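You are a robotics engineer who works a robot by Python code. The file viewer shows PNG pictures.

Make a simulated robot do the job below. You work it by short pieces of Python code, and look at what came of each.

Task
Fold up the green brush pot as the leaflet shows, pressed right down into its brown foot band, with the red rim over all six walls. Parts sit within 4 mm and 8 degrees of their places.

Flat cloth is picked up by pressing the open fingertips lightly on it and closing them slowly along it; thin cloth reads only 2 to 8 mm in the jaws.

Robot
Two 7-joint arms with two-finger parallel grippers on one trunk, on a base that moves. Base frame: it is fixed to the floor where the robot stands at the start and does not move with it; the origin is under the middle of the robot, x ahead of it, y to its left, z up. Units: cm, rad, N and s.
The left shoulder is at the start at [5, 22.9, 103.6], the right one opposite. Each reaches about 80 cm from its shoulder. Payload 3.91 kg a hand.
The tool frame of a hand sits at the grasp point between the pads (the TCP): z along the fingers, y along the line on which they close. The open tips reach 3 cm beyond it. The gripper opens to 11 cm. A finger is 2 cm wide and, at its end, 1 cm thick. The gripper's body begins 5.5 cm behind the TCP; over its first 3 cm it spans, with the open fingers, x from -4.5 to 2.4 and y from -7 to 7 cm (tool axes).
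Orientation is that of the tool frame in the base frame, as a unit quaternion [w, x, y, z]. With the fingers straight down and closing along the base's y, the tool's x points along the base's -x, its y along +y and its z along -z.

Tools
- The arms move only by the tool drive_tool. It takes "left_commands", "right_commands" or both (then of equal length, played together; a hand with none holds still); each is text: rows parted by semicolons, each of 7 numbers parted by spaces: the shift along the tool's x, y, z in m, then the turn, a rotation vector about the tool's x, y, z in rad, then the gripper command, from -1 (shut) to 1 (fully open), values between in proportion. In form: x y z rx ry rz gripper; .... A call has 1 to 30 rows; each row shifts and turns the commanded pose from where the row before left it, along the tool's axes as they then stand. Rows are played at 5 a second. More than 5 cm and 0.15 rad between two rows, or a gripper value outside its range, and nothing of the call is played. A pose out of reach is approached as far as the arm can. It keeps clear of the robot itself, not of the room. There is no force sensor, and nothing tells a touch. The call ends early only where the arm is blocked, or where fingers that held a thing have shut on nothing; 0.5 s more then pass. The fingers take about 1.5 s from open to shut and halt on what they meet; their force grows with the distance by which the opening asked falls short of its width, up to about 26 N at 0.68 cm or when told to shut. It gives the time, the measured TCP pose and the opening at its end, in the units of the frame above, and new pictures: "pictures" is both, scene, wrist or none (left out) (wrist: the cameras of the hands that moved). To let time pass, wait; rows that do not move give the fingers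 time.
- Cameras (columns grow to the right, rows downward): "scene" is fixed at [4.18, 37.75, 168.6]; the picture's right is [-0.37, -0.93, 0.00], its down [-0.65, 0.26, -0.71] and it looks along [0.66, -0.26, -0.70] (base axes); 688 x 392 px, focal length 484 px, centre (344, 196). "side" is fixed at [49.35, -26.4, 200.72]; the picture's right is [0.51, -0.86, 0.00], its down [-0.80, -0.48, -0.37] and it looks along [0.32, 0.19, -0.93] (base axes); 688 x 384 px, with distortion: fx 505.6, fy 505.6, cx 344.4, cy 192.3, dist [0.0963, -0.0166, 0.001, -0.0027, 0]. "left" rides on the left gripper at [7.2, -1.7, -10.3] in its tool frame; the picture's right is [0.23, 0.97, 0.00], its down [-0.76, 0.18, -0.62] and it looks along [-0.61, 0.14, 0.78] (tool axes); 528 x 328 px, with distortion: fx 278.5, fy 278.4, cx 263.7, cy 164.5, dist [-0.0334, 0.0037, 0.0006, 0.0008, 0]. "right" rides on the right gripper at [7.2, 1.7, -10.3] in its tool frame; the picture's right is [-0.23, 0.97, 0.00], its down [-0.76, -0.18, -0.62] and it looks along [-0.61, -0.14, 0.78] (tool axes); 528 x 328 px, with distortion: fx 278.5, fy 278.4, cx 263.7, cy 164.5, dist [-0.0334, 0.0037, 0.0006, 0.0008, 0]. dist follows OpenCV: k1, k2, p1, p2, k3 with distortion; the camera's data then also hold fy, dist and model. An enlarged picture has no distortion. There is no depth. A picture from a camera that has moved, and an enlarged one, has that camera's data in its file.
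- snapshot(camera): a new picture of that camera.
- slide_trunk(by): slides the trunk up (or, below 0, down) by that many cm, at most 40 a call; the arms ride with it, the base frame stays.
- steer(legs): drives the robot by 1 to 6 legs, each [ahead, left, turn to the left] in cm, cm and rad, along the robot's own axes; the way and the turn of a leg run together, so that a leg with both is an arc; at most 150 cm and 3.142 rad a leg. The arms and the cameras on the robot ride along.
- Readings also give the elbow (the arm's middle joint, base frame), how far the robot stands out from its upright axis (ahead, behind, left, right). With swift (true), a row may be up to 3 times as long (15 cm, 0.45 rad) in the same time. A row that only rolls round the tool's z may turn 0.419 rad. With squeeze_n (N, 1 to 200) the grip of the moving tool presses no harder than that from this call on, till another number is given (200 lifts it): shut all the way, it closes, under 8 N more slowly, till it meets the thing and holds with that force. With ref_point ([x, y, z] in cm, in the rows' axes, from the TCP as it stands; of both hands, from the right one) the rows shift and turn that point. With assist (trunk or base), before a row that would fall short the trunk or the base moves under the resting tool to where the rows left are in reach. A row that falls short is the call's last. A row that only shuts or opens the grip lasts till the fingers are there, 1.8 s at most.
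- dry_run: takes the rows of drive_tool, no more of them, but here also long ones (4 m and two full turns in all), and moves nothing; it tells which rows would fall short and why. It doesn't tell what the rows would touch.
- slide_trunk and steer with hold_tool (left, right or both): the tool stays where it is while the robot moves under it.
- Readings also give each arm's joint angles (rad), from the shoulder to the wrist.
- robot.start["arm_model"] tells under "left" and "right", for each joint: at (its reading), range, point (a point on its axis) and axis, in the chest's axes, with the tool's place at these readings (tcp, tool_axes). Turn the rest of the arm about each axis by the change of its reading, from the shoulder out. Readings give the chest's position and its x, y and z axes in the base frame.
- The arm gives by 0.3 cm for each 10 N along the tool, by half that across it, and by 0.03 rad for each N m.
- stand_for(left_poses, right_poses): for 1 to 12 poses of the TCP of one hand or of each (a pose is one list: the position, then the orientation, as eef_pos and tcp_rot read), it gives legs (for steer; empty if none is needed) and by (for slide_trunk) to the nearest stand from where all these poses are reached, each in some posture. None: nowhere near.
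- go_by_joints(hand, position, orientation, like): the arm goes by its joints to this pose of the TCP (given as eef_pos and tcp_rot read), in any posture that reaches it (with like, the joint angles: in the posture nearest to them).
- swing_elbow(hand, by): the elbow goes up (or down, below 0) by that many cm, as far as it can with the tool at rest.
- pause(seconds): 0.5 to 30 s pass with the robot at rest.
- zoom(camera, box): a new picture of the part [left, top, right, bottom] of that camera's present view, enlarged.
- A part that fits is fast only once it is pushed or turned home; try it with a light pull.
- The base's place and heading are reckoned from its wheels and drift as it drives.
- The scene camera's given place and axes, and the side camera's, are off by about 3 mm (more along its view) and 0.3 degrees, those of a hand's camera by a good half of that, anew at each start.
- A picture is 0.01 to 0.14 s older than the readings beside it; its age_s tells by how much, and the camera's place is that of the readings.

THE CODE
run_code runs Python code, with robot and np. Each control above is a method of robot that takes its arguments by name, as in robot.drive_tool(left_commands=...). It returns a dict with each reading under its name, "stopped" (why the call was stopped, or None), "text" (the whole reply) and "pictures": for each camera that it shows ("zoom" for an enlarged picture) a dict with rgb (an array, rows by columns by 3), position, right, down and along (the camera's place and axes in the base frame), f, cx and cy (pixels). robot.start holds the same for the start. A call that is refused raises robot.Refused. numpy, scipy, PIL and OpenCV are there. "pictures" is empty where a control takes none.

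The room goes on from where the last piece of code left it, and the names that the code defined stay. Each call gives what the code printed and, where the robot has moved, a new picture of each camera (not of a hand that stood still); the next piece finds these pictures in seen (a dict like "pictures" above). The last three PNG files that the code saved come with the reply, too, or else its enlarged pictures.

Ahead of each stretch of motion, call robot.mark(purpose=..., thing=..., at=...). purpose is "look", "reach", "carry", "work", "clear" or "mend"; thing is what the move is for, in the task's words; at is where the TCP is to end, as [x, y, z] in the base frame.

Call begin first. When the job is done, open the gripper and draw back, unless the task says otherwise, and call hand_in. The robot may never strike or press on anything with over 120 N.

Request:
begin()

```text
The code runs in /workdir/runs/start0.
clock: 0.0
left_eef_pos: [33.91, 24.13, 105.95]
left_tcp_rot: [0.0, 0.0, 1.0, 0.0]
left_opening: 11.0
left_joint angles: [-0.255, 2.32, 0.714, 2.014, -0.777, 1.536, -2.342]
left_elbow: [12.07, 44.78, 124.58]
right_eef_pos: [45.72, -6.21, 106.23]
right_tcp_rot: [0.0, 0.0, 1.0, 0.0]
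right_opening: 10.97
right_joint angles: [1.838, 0.314, -1.239, 1.414, -1.363, 2.011, -1.953]
right_elbow: [34.05, -30.88, 112.01]
trunk travel left (down, up): [-25.6, 24.7]
robot x, y, heading: [0.05, -0.06, 0.003]
stands out: [50.2, 29.5, 52.1, 37.6]
chest position: [0.01, -0.0, 103.59]
chest axes: [[1.0, 0.0, 0.0], [0.0, 1.0, 0.0], [0.0, 0.0, 1.0]]
at 0 s; pictures: scene, right, left, side
```

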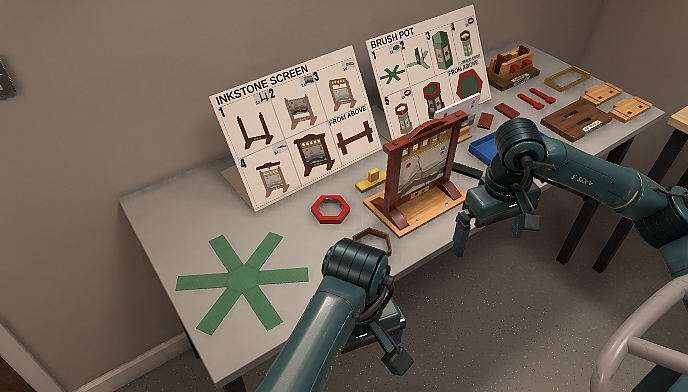

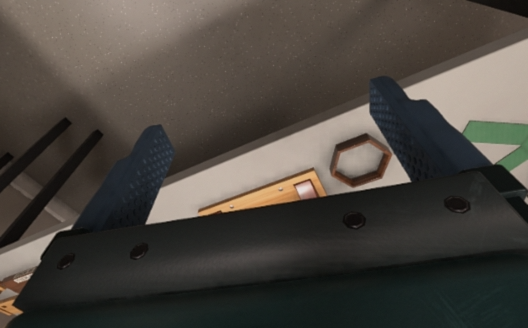

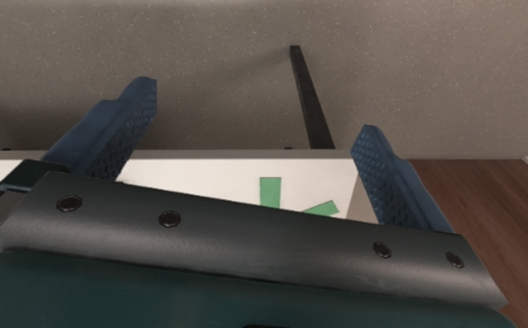

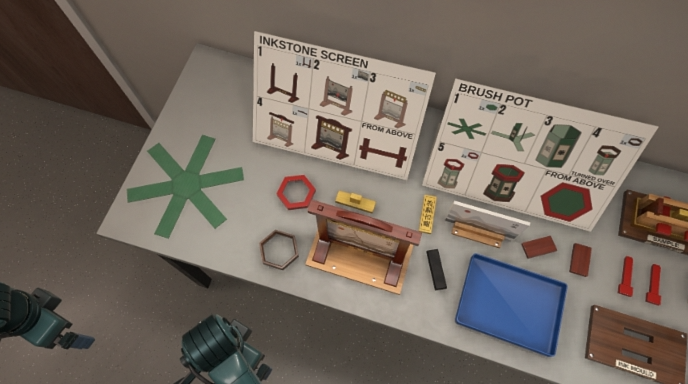

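```python
from PIL import Image
def sv(p,name): Image.fromarray(np.asarray(p['rgb']).astype('uint8')).save(name)
z=robot.zoom(camera='side',box=[420,70,670,235]); sv(z['pictures']['zoom'],'a.png')
z=robot.zoom(camera='scene',box=[360,0,500,145]); sv(z['pictures']['zoom'],'b.png')
z=robot.zoom(camera='side',box=[110,120,340,280]); sv(z['pictures']['zoom'],'c.png')
print(z['text']); print({k:(v if k!='rgb' else v.shape) for k,v in z['pictures']['zoom'].items()})
print(robot.start.keys()); print(robot.start['arm_model'])
```

```text
2.40 times; it has an f, cx and cy of its own
{'position': array([ 49.35, -26.4 , 200.72]), 'right': array([ 0.5135, -0.8581,  0.    ]), 'down': array([-0.7965, -0.4766, -0.3722]), 'along': array([ 0.3194,  0.1911, -0.9282]), 'f': 1211.1, 'cx': 623.6, 'cy': 172.8, 'age_s': 0.086, 'rgb': (382, 688, 3)}
dict_keys(['stopped', 'text', 'clock', 'left_eef_pos', 'left_tcp_rot', 'left_opening', 'left_joint angles', 'left_elbow', 'right_eef_pos', 'right_tcp_rot', 'right_opening', 'right_joint angles', 'right_elbow', 'trunk travel left (down, up)', 'robot x, y, heading', 'stands out', 'chest position', 'chest axes', 'pictures', 'arm_model'])
{'left': {'at': [-0.25412, 2.32042, 0.71367, 2.01394, -0.77632, 1.53519, -2.34153], 'range': [[-1.15192, 2.96706], [-0.40143, 2.56563], [-2.56563, 2.56563], [0.03491, 2.51327], [-2.86234, 2.86234], [-2.00713, 2.00713], [-3.00197, 3.00197]], 'point': [[5.0, 16.46, 0.0], [5.0, 22.9, 0.0], [6.59, 29.71, 6.13], [12.02, 44.7, 20.99], [19.74, 38.76, 22.07], [33.95, 24.14, 21.35], [33.95, 24.14, 15.85]], 'axis': [[0.0, -1.0, 0.0], [0.9679, 0.0, -0.2515], [-0.1713, -0.732, -0.6594], [0.4944, 0.5151, -0.7002], [-0.6964, 0.7168, 0.0355], [0.7172, 0.6969, 0.0001], [-0.0002, 0.0001, 1.0]], 'slides': [False, False, False, False,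 False, False, False], 'tcp': [33.95, 24.14, 2.35], 'tool_axes': [[-1.0, -0.0002, -0.0002], [-0.0002, 1.0, -0.0001], [0.0002, -0.0001, -1.0]]}, 'right': {'at': [1.83783, 0.31364, -1.23971, 1.41302, -1.3631, 2.00992, -1.95267], 'range': [[-1.15192, 2.96706], [-0.40143, 2.56563], [-2.56563, 2.56563], [0.03491, 2.51327], [-2.86234, 2.86234], [-2.00713, 2.00713], [-3.00197, 3.00197]], 'point': [[5.0, -16.46, 0.0], [5.0, -22.9, 0.0], [13.53, -25.77, 2.33], [33.83, -30.67, 8.56], [38.82, -23.5, 13.02], [45.7, -6.36, 21.69], [45.7, -6.36, 16.19]], 'axis': [[0.0, -1.0, 0.0], [0.2639, 0.0, -0.9645], [0.9175, -0.3086, 0.2511], [-0.3464, -0.3093, 0.8856], [0.3373, 0.8399, 0.4252], [-0.928, 0.3727, 0.0001], [0.0, 0.0, -1.0]], 'slides': [False, False, False, False, False, False, False], 'tcp': [45.7, -6.36, 2.69], 'tool_axes': [[-1.0, 0.0, 0.0], [0.0, 1.0, 0.0], [0.0, 0.0, -1.0]]}}
at 0 s; pictures: a.png, b.png, c.png
```

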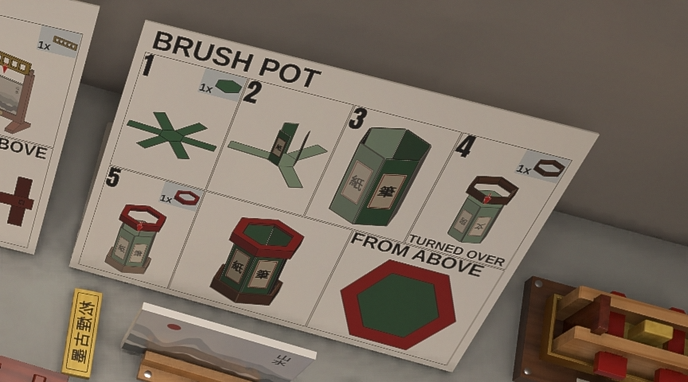

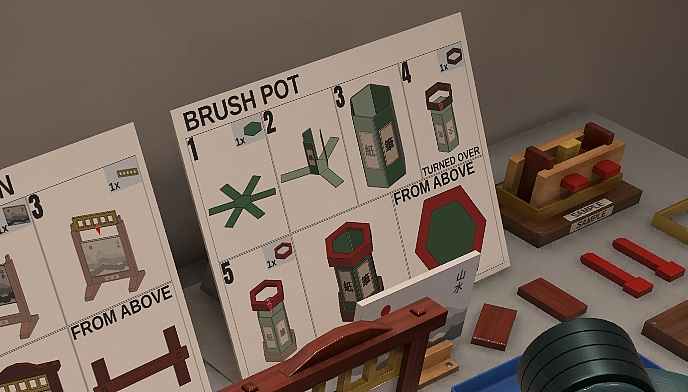

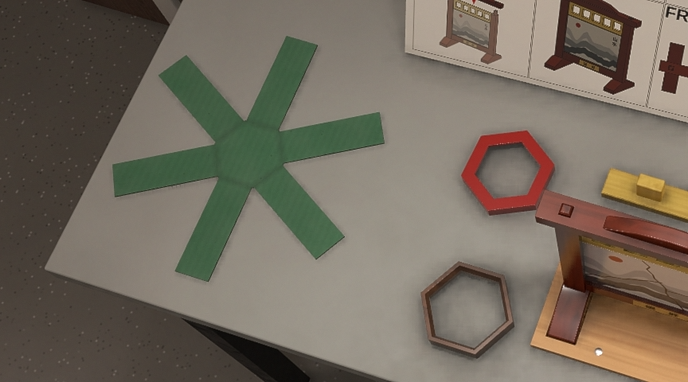

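```python
z=robot.zoom(camera='side',box=[440,90,550,155]); sv(z['pictures']['zoom'],'a.png')
z=robot.zoom(camera='side',box=[540,115,655,190]); sv(z['pictures']['zoom'],'b.png')
z=robot.zoom(camera='side',box=[425,140,540,210]); sv(z['pictures']['zoom'],'c.png')
```

```text
at 0 s; pictures: a.png, b.png, c.png
```

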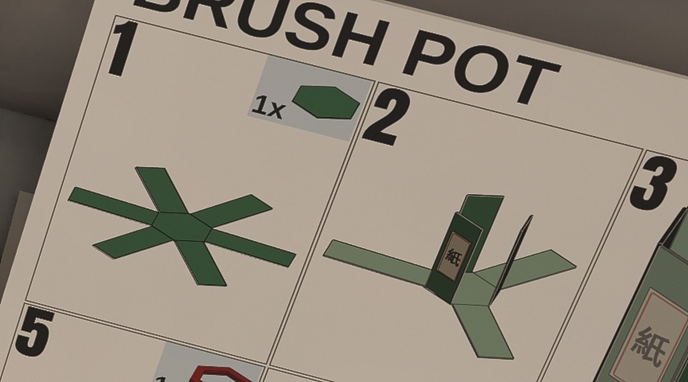

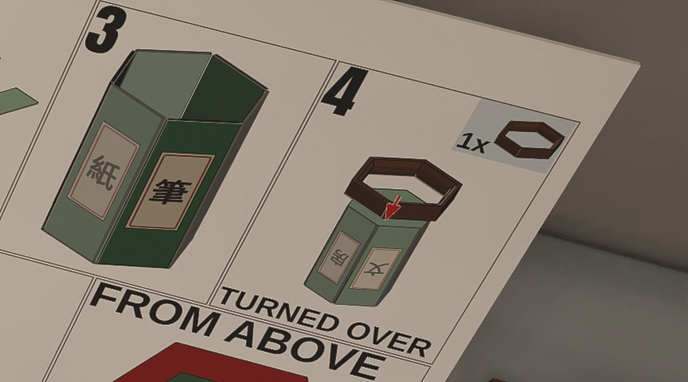

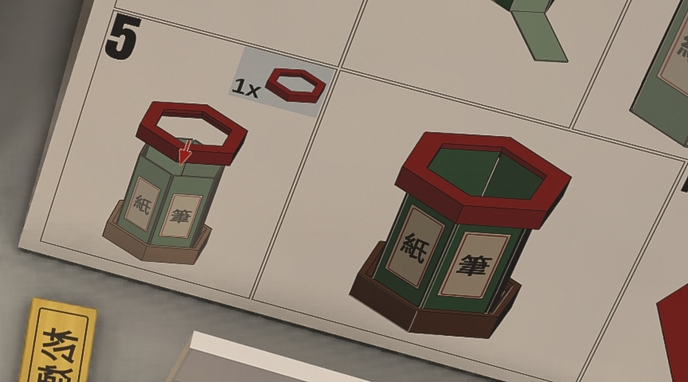

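```python
Z={}
def zoom(cam,box,name):
    z=robot.zoom(camera=cam,box=box)['pictures']['zoom']; Z[name]=z; sv(z,name+'.png'); return z
zoom('side',[120,125,255,245],'s_star');zoom('side',[250,225,310,275],'s_band');zoom('side',[265,168,325,218],'s_rim');
```

```text
at 0 s; pictures: s_star.png, s_band.png, s_rim.png
```

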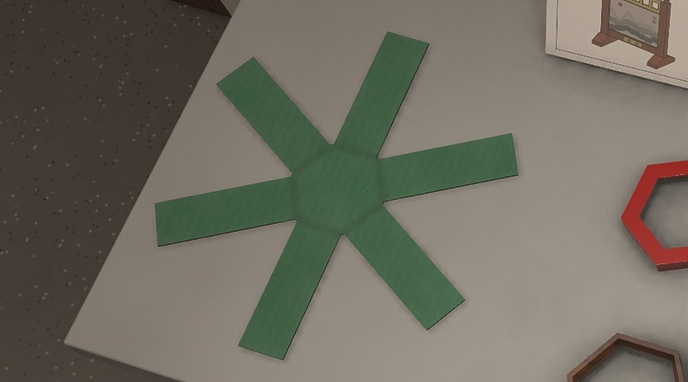

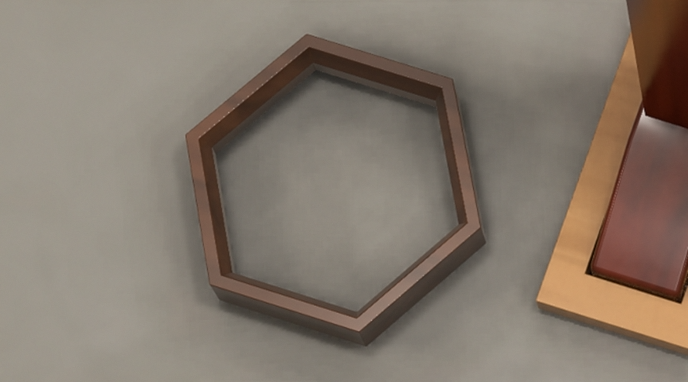

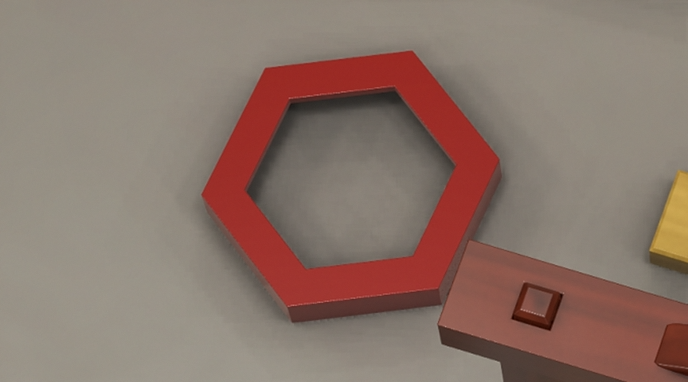

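```python
zoom('scene',[165,220,320,345],'c_star');zoom('scene',[340,215,400,265],'c_band');zoom('scene',[300,185,360,235],'c_rim');
```

```text
at 0 s; pictures: c_star.png, c_band.png, c_rim.png
```

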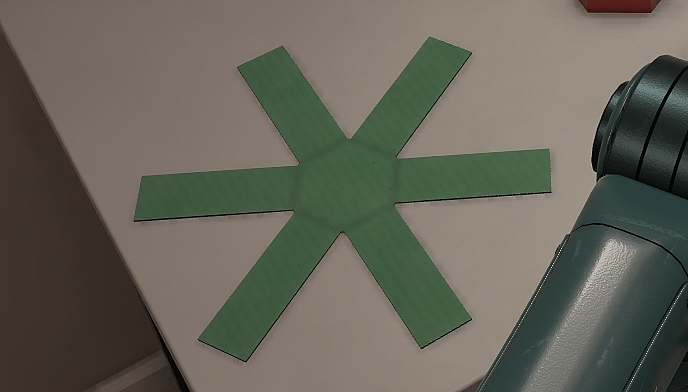

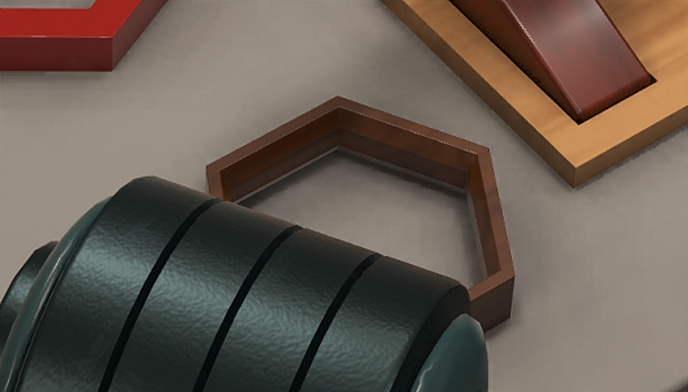

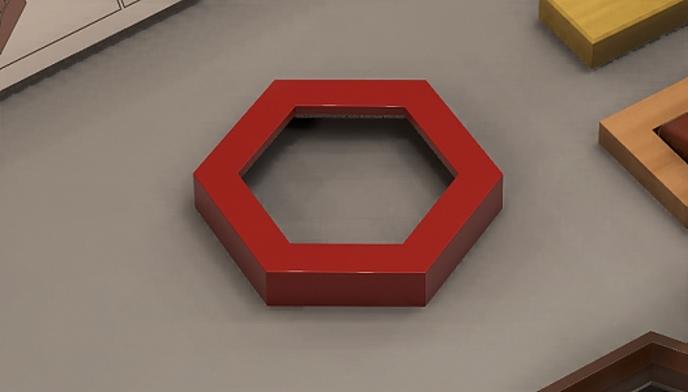

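```python
np.set_printoptions(precision=2,suppress=True,linewidth=150)
def ray(c,uv):
    d=np.array(c['along'])+np.array(c['right'])*(uv[0]-c['cx'])/c['f']+np.array(c['down'])*(uv[1]-c['cy'])/c.get('fy',c['f'])
    return np.array(c['position'],float),d/np.linalg.norm(d)
def tri(*obs):
    A=np.zeros((3,3));b=np.zeros(3);rs=[ray(c,uv) for c,uv in obs]
    for o,d in rs:
        M=np.eye(3)-np.outer(d,d);A+=M;b+=M@o
    p=np.linalg.solve(A,b)
    return p,[float(np.linalg.norm(np.cross(p-o,d))) for o,d in rs]
def onz(c,uv,z):
    o,d=ray(c,uv);return o+d*(z-o[2])/d[2]
def proj(c,p):
    v=np.array(p)-np.array(c['position']);w=v@np.array(c['along'])
    return np.array([c['cx']+c['f']*(v@np.array(c['right']))/w,c['cy']+c.get('fy',c['f'])*(v@np.array(c['down']))/w]).T
# star tips
S=[(387,31),(429,43),(512,133),(518,175),(465,299),(428,330),(284,360),(239,346),(158,246),(155,203),(216,84),(254,57)]
C=[(430,36),(472,52),(549,149),(551,192),(471,319),(422,348),(246,361),(198,339),(134,220),(143,176),(237,67),(283,45)]
for s,c in zip(S,C): print(tri((Z['s_star'],s),(Z['c_star'],c)))
print('rim')
S=[(265,68),(412,50),(500,160),(440,289),(289,306),(202,194)]
C=[(275,80),(426,80),(503,175),(426,272),(266,272),(193,174)]
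for s,c in zip(S,C): print(tri((Z['s_rim'],s),(Z['c_rim'],c)))
print('rim inner')
S=[(290,99),(395,86),(456,166),(414,256),(306,268),(245,190)]
C=[(295,106),(404,106),(457,176),(403,243),(290,243),(239,175)]
for s,c in zip(S,C): print(tri((Z['s_rim'],s),(Z['c_rim'],c)))
print('rim bot')
for s,c in [((292,322),(267,305)),((440,304),(425,306))]: print(tri((Z['s_rim'],s),(Z['c_rim'],c)))
print('band')
S=[(186,134),(306,34),(453,78),(482,227)]
C=[(206,166),(337,96),(489,148),(515,276)]
for s,c in zip(S,C): print(tri((Z['s_band'],s),(Z['c_band'],c)))
print(tri((Z['s_band'],(485,241)),(Z['c_band'],(511,316))))
```

```text
(array([78.66, 29.7 , 90.85]), [4.661431952607712, 4.661431952607689])
(array([79.52, 27.26, 88.08]), [5.500085701633889, 5.500085701633895])
(array([79.46, 22.67, 75.24]), [6.158348577087403, 6.158348577087383])
(array([78.52, 22.65, 69.89]), [5.50896799420853, 5.50896799420852])
(array([73.07, 28.35, 56.68]), [0.700739165574184, 0.7007391655741834])
(array([70.41, 31.45, 56.15]), [1.4395475196497247, 1.439547519649724])
(array([62.72, 40.11, 68.95]), [6.372472232708732, 6.372472232708733])
(array([61.42, 41.9 , 74.95]), [6.874218952354084, 6.8742189523541])
(array([62.72, 44.01, 88.76]), [5.439838510425498, 5.439838510425491])
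(array([64.49, 43.69, 91.43]), [4.318524829313288, 4.318524829313314])
(array([71.48, 39.74, 94.96]), [0.31446092073765186, 0.3144609207376393])
(array([73.74, 37.52, 94.87]), [1.0283427899767916, 1.0283427899767938])
rim
(array([84.78, 11.98, 85.91]), [0.03796858870612622, 0.03796858870610597])
(array([87.1 ,  7.6 , 83.64]), [1.8058151678388703, 1.8058151678388619])
(array([87.23,  4.69, 77.86]), [1.6481198789362885, 1.6481198789362768])
(array([84.91,  6.42, 74.33]), [0.5386666526990541, 0.5386666526990622])
(array([82.18, 11.19, 77.64]), [2.4524124291040477, 2.452412429104061])
(array([82.22, 13.79, 83.38]), [2.0119505887537823, 2.011950588753788])
rim inner
(array([84.83, 11.25, 84.39]), [0.06467025280930196, 0.0646702528092937])
(array([86.51,  8.1 , 82.69]), [1.2217171998341232, 1.2217171998341274])
(array([86.56,  6.1 , 78.51]), [1.0601288310405668, 1.0601288310405594])
(array([84.9 ,  7.31, 76.18]), [0.45856438858626297, 0.4585643885862517])
(array([82.98, 10.67, 78.44]), [1.7992632914259987, 1.7992632914260087])
(array([82.97, 12.52, 82.48]), [1.513322316299172, 1.513322316299183])
rim bot
(array([82.14, 11.22, 76.12]), [2.4583106758453703, 2.458310675845399])
(array([84.86,  6.51, 72.74]), [0.5141674901251764, 0.5141674901251931])
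band
(array([68.79,  8.96, 85.57]), [1.3673579122050934, 1.3673579122050872])
(array([71.61,  5.77, 86.03]), [0.8784335542565133, 0.8784335542565289])
(array([72.58,  1.29, 81.88]), [2.1485311157375606, 2.148531115737558])
(array([70.86, -0.18, 76.08]), [1.0831993230408299, 1.0831993230408172])
(array([70.82, -0.13, 74.18]), [1.1164783518723618, 1.1164783518723653])
at 0 s; pictures: none, as the robot has not moved
```

```python
def match(cs,S,cc,C):
    best=None
    for k in range(len(S)):
        r=[tri((cs,S[i]),(cc,C[(i+k)%len(C)])) for i in range(len(S))]
        e=sum(x[1][0] for x in r)+np.std([x[0][2] for x in r])
        if best is None or e<best[0]: best=(e,k,r)
    print('shift',best[1])
    for p,e in best[2]: print(p,round(e[0],3))
    return np.array([p for p,e in best[2]])
S=[(387,31),(429,43),(512,133),(518,175),(465,299),(428,330),(284,360),(239,346),(158,246),(155,203),(216,84),(254,57)]
C=[(430,36),(472,52),(549,149),(551,192),(471,319),(422,348),(246,361),(198,339),(134,220),(143,176),(237,67),(283,45)]
star=match(Z['s_star'],S,Z['c_star'],C)
S=[(265,68),(412,50),(500,160),(440,289),(289,306),(202,194)]
C=[(275,80),(426,80),(503,175),(426,272),(266,272),(193,174)]
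rim=match(Z['s_rim'],S,Z['c_rim'],C)
S=[(290,99),(395,86),(456,166),(414,256),(306,268),(245,190)]
C=[(295,106),(404,106),(457,176),(403,243),(290,243),(239,175)]
rimi=match(Z['s_rim'],S,Z['c_rim'],C)
for P in (star,rim,rimi):
    c=P.mean(0);print('c',c,'r',np.linalg.norm((P-c)[:,:2],axis=1),'ang',np.degrees(np.arctan2((P-c)[:,1],(P-c)[:,0])), 'edges',np.linalg.norm(P-np.roll(P,1,0),axis=1))
print('band')
S=[(186,134),(306,34),(453,78),(482,227),(361,332),(211,285)]
C=[(206,166),(337,96),(489,148),(515,276)]
for k in (-1,0,1):
  print(k)
  for i in range(4): print(tri((Z['s_band'],S[(i+k)%6]),(Z['c_band'],C[i])))
```

```text
shift 10
[86.1  40.26 79.13] 0.243
[87.01 36.52 79.13] 0.252
[83.76 25.66 79.1 ] 0.241
[80.93 23.06 79.13] 0.264
[69.98 20.48 79.07] 0.228
[66.41 21.53 78.93] 0.233
[58.64 29.73 78.96] 0.241
[57.69 33.36 79.12] 0.199
[60.94 44.24 79.16] 0.208
[63.72 46.88 79.13] 0.205
[74.71 49.5  79.16] 0.24
[78.35 48.39 79.12] 0.24
shift 5
[86.69 14.04 80.44] 0.253
[89.82 10.11 80.43] 0.251
[87.97  5.43 80.41] 0.29
[83.04  4.68 80.35] 0.278
[79.91  8.6  80.46] 0.247
[81.75 13.29 80.47] 0.246
shift 5
[86.16 12.67 80.4 ] 0.229
[88.41  9.9  80.43] 0.267
[87.01  6.57 80.49] 0.3
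[83.59  6.06 80.29] 0.273
[81.31  8.84 80.5 ] 0.244
[82.62 12.15 80.47] 0.269
c [72.35 34.97 79.09] r [14.73 14.74 14.72 14.67 14.68 14.69 14.68 14.75 14.71 14.72 14.72 14.7 ] ang [  21.04    6.06  -39.22  -54.24  -99.3  -113.85 -159.12 -173.76  140.91  125.94   80.78   65.91] edges [11.23  3.84 11.34  3.84 11.25  3.72 11.31  3.76 11.35  3.83 11.3   3.81]
c [84.86  9.36 80.43] r [5.03 5.02 5.01 5.02 5.01 5.02] ang [  68.65    8.66  -51.66 -111.3  -171.28  128.39] edges [5.   5.02 5.04 4.99 5.02 5.04]
c [84.85  9.37 80.43] r [3.56 3.6  3.53 3.53 3.58 3.57] ang [  68.37    8.55  -52.38 -110.86 -171.53  128.65] edges [3.58 3.57 3.62 3.46 3.6  3.57]
band
-1
(array([66.8 ,  7.47, 85.62]), [3.7038166977936307, 3.7038166977936338])
(array([67.28,  6.77, 90.05]), [0.2585741590575488, 0.2585741590575635])
(array([69.53,  3.97, 87.18]), [3.1212903028695536, 3.1212903028695522])
(array([72.28,  1.49, 77.57]), [3.5638511876423538, 3.5638511876423435])
0
(array([68.79,  8.96, 85.57]), [1.3673579122050934, 1.3673579122050872])
(array([71.61,  5.77, 86.03]), [0.8784335542565133, 0.8784335542565289])
(array([72.58,  1.29, 81.88]), [2.1485311157375606, 2.148531115737558])
(array([70.86, -0.18, 76.08]), [1.0831993230408299, 1.0831993230408172])
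1
(array([73.49,  8.04, 80.95]), [0.24259727960336774, 0.24259727960335617])
(array([74.7 ,  3.17, 80.87]), [0.24197994315114177, 0.24197994315112106])
(array([71.05, -0.3 , 80.86]), [0.25312283116357176, 0.2531228311636023])
(array([66.25,  1.12, 80.85]), [0.24832347548448733, 0.24832347548449182])
at 0 s; pictures: none, as the robot has not moved
```

```python
import cv2
def avgzoom(cam,box,name,n=4,gamma=1.0,up=2):
    zs=[robot.zoom(camera=cam,box=box)['pictures']['zoom'] for i in range(n)]
    z=dict(zs[0]); z['rgb']=np.mean([np.asarray(q['rgb'],float) for q in zs],0); Z[name]=z
    im=255*(z['rgb']/255)**gamma
    im=cv2.resize(im,None,fx=up,fy=up,interpolation=cv2.INTER_CUBIC)
    Image.fromarray(np.clip(im,0,255).astype('uint8')).save(name+'.png'); return z
avgzoom('side',[255,228,305,272],'s_band2',gamma=0.6)
avgzoom('scene',[345,220,397,256],'c_band2',gamma=0.6)
avgzoom('scene',[190,255,300,340],'c_star2',gamma=0.7);
```

```text
at 0 s; pictures: s_band2.png, c_band2.png, c_star2.png
```

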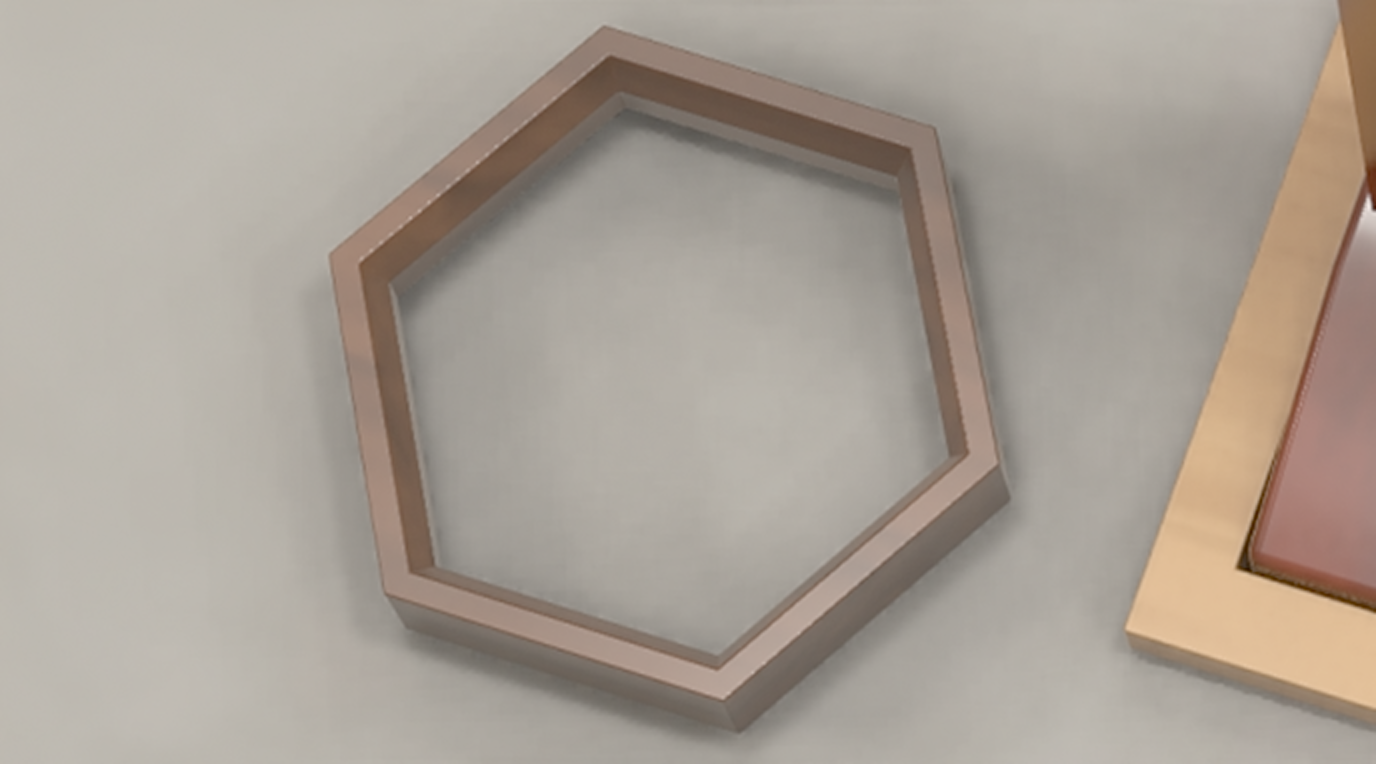

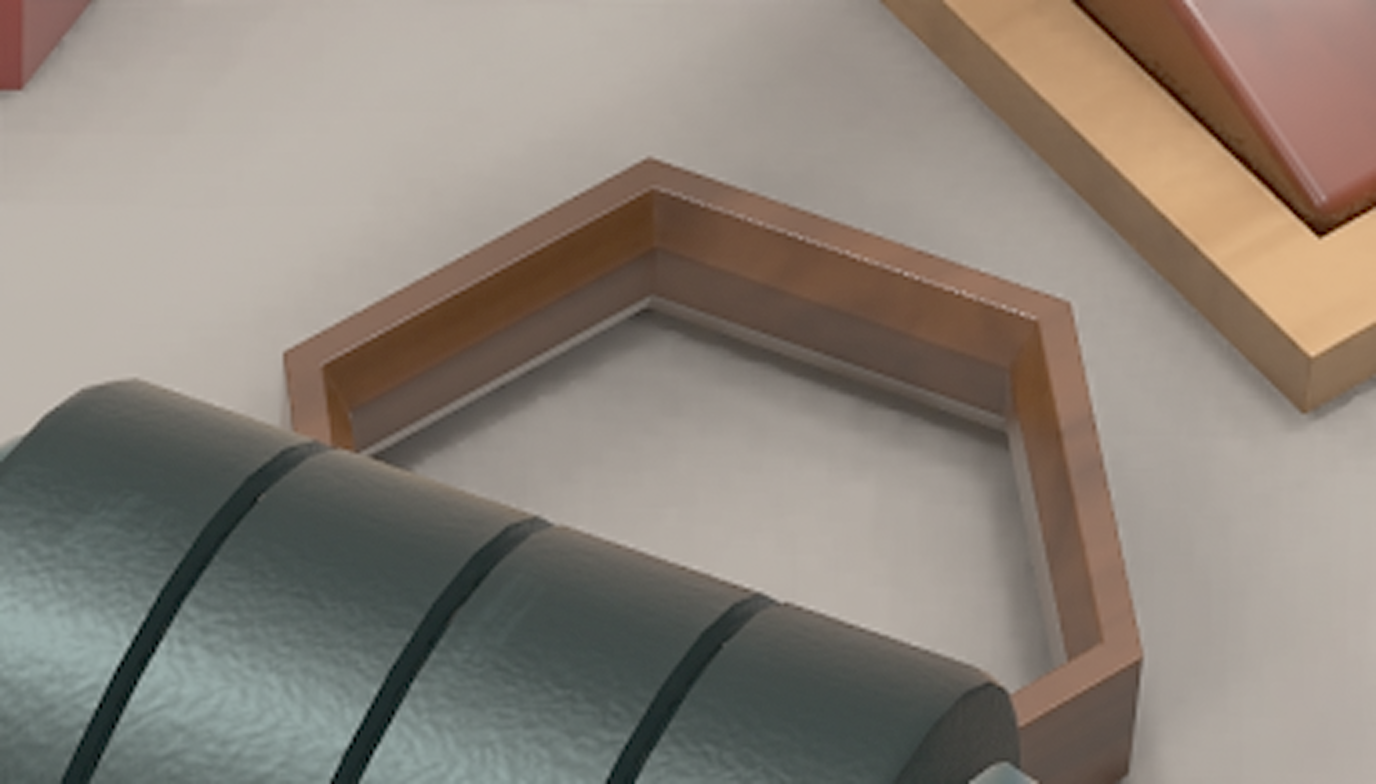

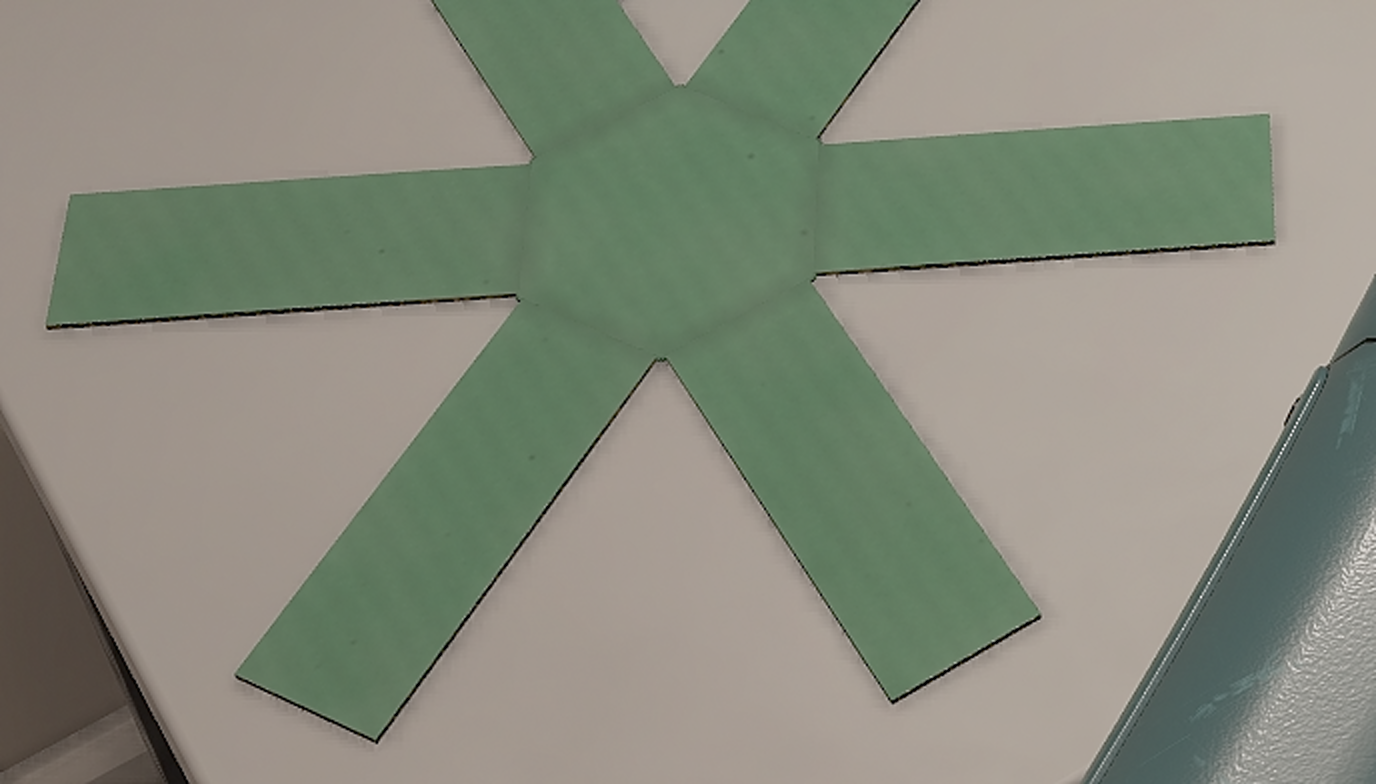

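```python
h=lambda p:(p[0]/2-.25,p[1]/2-.25)
sb,cb=Z['s_band2'],Z['c_band2']
outer=[(604,26),(937,127),(999,464),(725,700),(386,594),(329,258)]
P=np.array([onz(sb,h(p),80.87) for p in outer]);bc=P.mean(0);print(bc,np.linalg.norm(P-bc,axis=1),np.degrees(np.arctan2((P-bc)[:,1],(P-bc)[:,0])))
inner=[(610,56),(911,148),(969,453),(720,668),(411,572),(359,265)]
P=np.array([onz(sb,h(p),80.87) for p in inner]);print(P.mean(0),np.linalg.norm(P-bc,axis=1))
for nm,s,c in [('outer',(937,127),(650,157)),('in top',(911,148),(654,189)),('mid',(899,178),(655,246)),('bot',(903,196),(652,297)),('outer2',(999,464),(1071,302)),('in top2',(969,453),(1037,320)),('mid2',(950,458),(1010,367)),('o3',(725,700),(1141,656)),('o3b',(739,733),(1130,775)),('mid1',(622,93),(352,413)),('o1',(604,26),(284,353))]:
    print(nm,tri((sb,h(s)),(cb,h(c))))
cs=Z['c_star2']
P=np.array([onz(cs,h(p),79.1) for p in [(681,85),(820,141),(814,277),(661,358),(518,297),(532,160)]]);print(P.mean(0),np.linalg.norm(P-P.mean(0),axis=1))
avgzoom('side',[80,30,420,330],'s_tab',n=1);avgzoom('scene',[100,120,480,392],'c_tab',n=1);avgzoom('scene',[255,310,295,335],'c_tip',n=4);
```

```text
[69.69  4.43 80.87] [5.02 5.04 5.   4.99 5.01 5.01] [  43.38  -16.71  -76.75 -136.53  163.28  103.85]
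[69.69  4.44 80.87] [4.56 4.56 4.55 4.53 4.55 4.57]
outer (array([74.69,  3.15, 80.9 ]), [0.23958922778482022, 0.23958922778482414])
in top (array([74.24,  3.3 , 80.9 ]), [0.2396566479293025, 0.23965664792930305])
mid (array([73.92,  3.37, 80.28]), [0.2671694730049485, 0.26716947300495875])
bot (array([73.9 ,  3.38, 79.45]), [0.2703987721771736, 0.27039877217717495])
outer2 (array([71.  , -0.28, 80.94]), [0.24295089538079992, 0.24295089538081915])
in top2 (array([70.92,  0.17, 80.92]), [0.2408436956536311, 0.24084369565363628])
mid2 (array([70.83,  0.49, 80.35]), [0.25106545644780215, 0.25106545644778017])
o3 (array([66.24,  1.15, 80.93]), [0.23847423530137293, 0.23847423530136308])
o3b (array([66.21,  1.16, 78.96]), [0.22303911183370842, 0.22303911183370226])
mid1 (array([72.93,  7.45, 80.29]), [0.24637804900296942, 0.24637804900298654])
o1 (array([73.5 ,  8.03, 80.93]), [0.2385292556381493, 0.23852925563815466])
[72.59 35.13 79.1 ] [4.05 4.06 4.08 4.06 4.06 4.08]
at 0 s; pictures: s_tab.png, c_tab.png, c_tip.png
```

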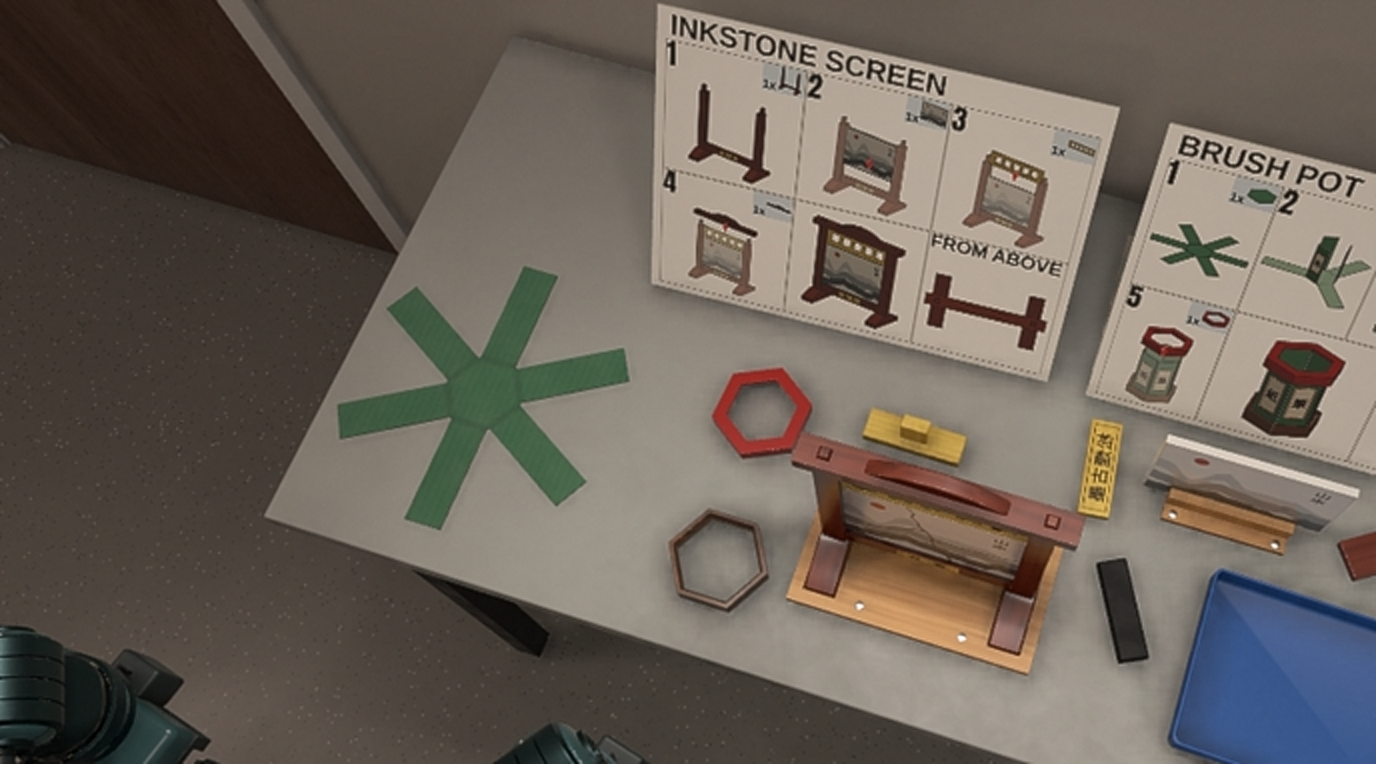

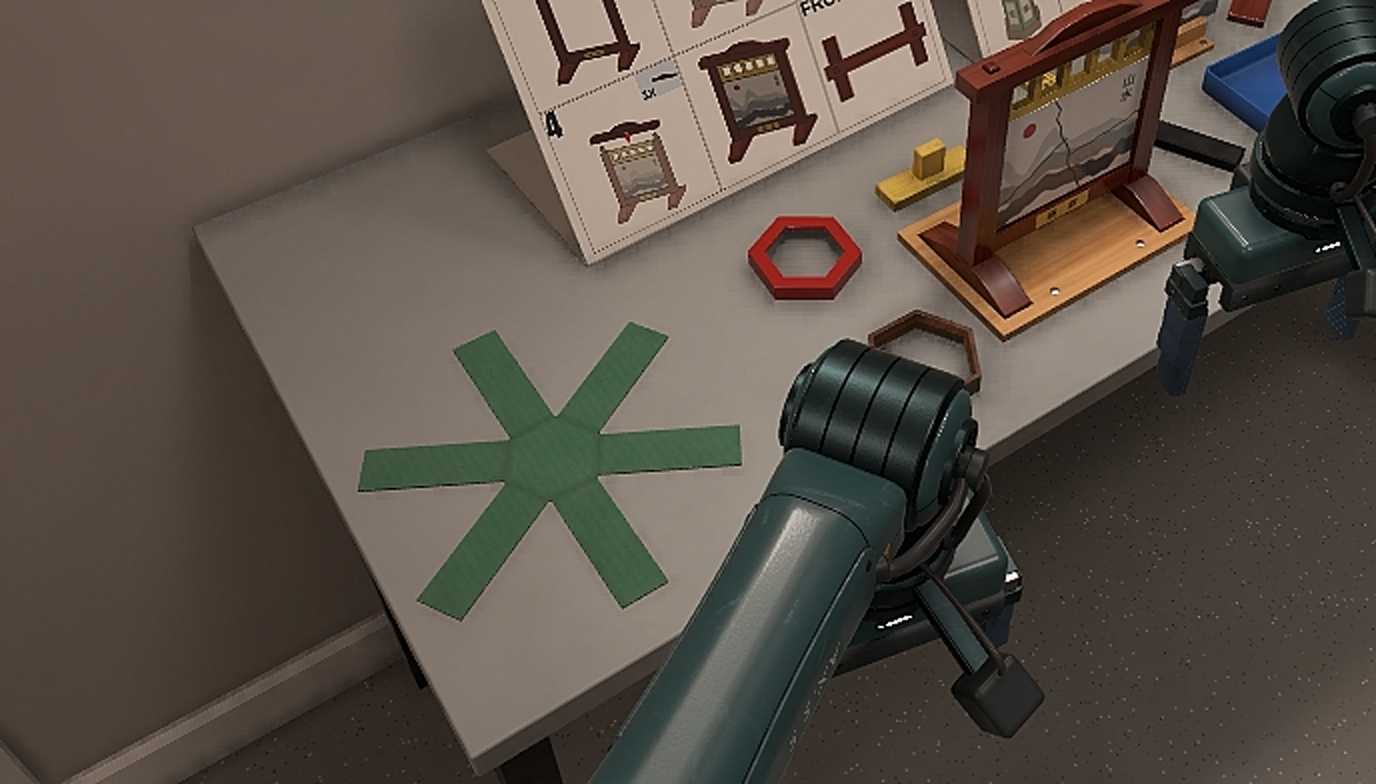

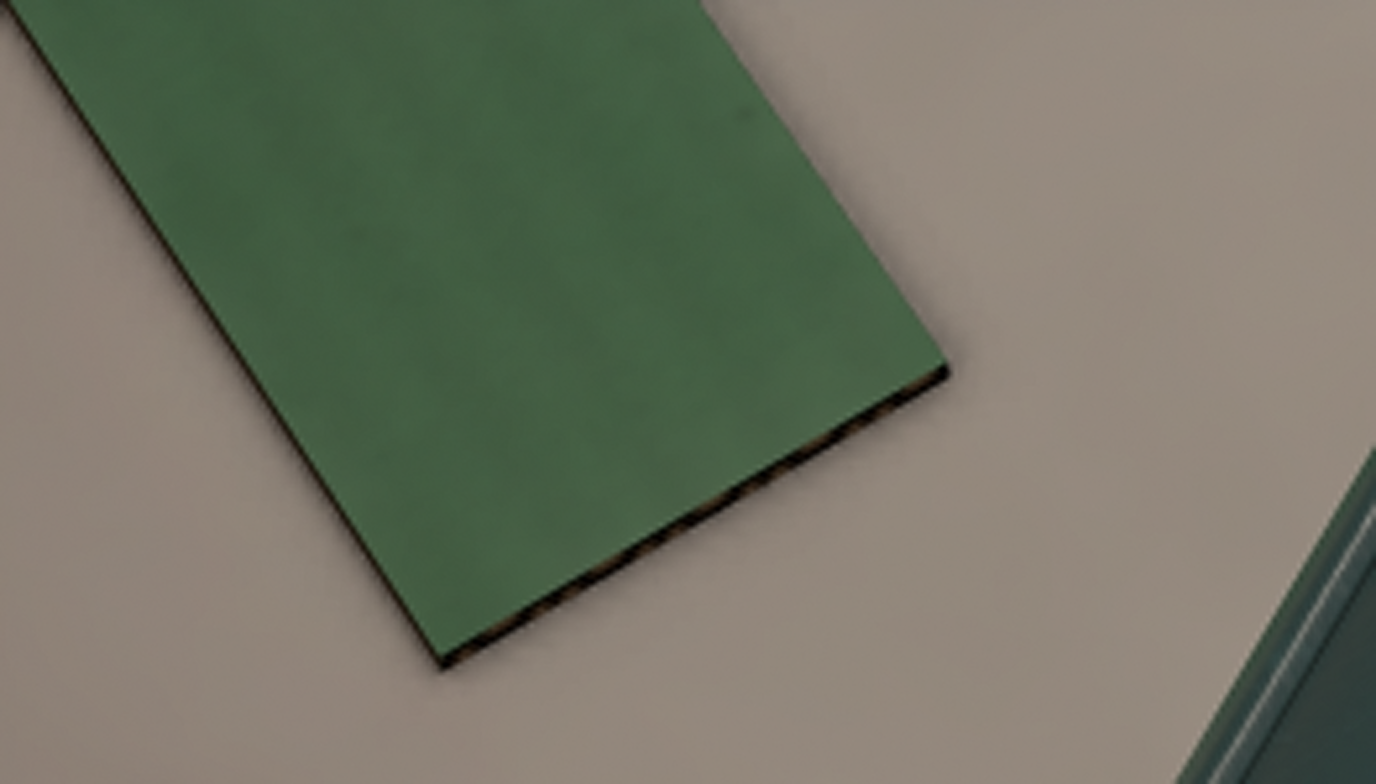

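```python
st,ct=Z['s_tab'],Z['c_tab']
for nm,s,c in [('corner near',(265,515),(472,761)),('corner far',(516,38),(194,227)),('leaflet bl',(651,283),(588,264)),('leaflet br',(1047,381),(952,83)),('screen top fl',(792,460),(975,87)),('screen top bl',(801,433),(957,70)),('board fl',(787,597),(1005,333)),]:
    print(nm,tri((st,h(s)),(ct,h(c))))
print('edge',onz(st,h((1055,762)),78.9),onz(st,h((600,622)),78.9))
print('board',onz(ct,h((897,234)),79.7),onz(st,h((1028,672)),79.7))
t=Z['c_tip'];a=onz(t,h((441,657)),79.1)
for dz in (0.1,0.15,0.2): print(dz,proj(t,a-[0,0,dz])*2)
for k in ('left','right'):
    p=robot.start['pictures'][k];print({a:b for a,b in p.items() if a!='rgb'})
avgzoom('scene',[440,170,560,270],'g1',n=2,gamma=0.6);avgzoom('side',[0,270,110,370],'g2',n=2,gamma=0.6);avgzoom('side',[580,160,688,260],'g3',n=2,gamma=0.8);
```

```text
corner near (array([50.93, 45.62, 78.58]), [0.06839127349093133, 0.06839127349092326])
corner far (array([109.72,  59.44,  78.57]), [0.49356448662576613, 0.49356448662577823])
leaflet bl (array([91.19, 27.42, 79.64]), [0.25001808827428823, 0.25001808827428035])
leaflet br (array([102.96, -13.29,  79.05]), [0.33903516962922625, 0.3390351696292196])
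screen top fl (array([ 76.11,  -1.45, 102.36]), [0.3281374888221715, 0.3281374888221717])
screen top bl (array([ 78.35,  -0.92, 102.52]), [0.2564014576837148, 0.25640145768374184])
board fl (array([70.17, -2.93, 80.16]), [0.23816815745050826, 0.23816815745052353])
edge [ 69.81 -32.05  78.9 ] [59.06 11.06 78.9 ]
board [84.85  0.82 79.7 ] [ 75.57 -26.02  79.7 ]
0.1 [442.53 663.78]
0.15 [443.38 667.73]
0.2 [444.23 671.67]
{'position': array([ 26.73,  22.42, 116.25]), 'right': array([-0.23,  0.97, -0.  ]), 'down': array([0.76, 0.18, 0.62]), 'along': array([ 0.61,  0.14, -0.78]), 'f': 278.5, 'cx': 263.7, 'cy': 164.5, 'fy': 278.4, 'dist': array([-0.03,  0.  ,  0.  ,  0.  ,  0.  ]), 'model': 'radial', 'age_s': 0.037}
{'position': array([ 38.48,  -4.65, 116.59]), 'right': array([0.23, 0.97, 0.  ]), 'down': array([ 0.76, -0.18,  0.62]), 'along': array([ 0.61, -0.14, -0.78]), 'f': 278.5, 'cx': 263.7, 'cy': 164.5, 'fy': 278.4, 'dist': array([-0.03,  0.  ,  0.  ,  0.  ,  0.  ]), 'model': 'radial', 'age_s': 0.034}
at 0 s; pictures: g1.png, g2.png, g3.png
```

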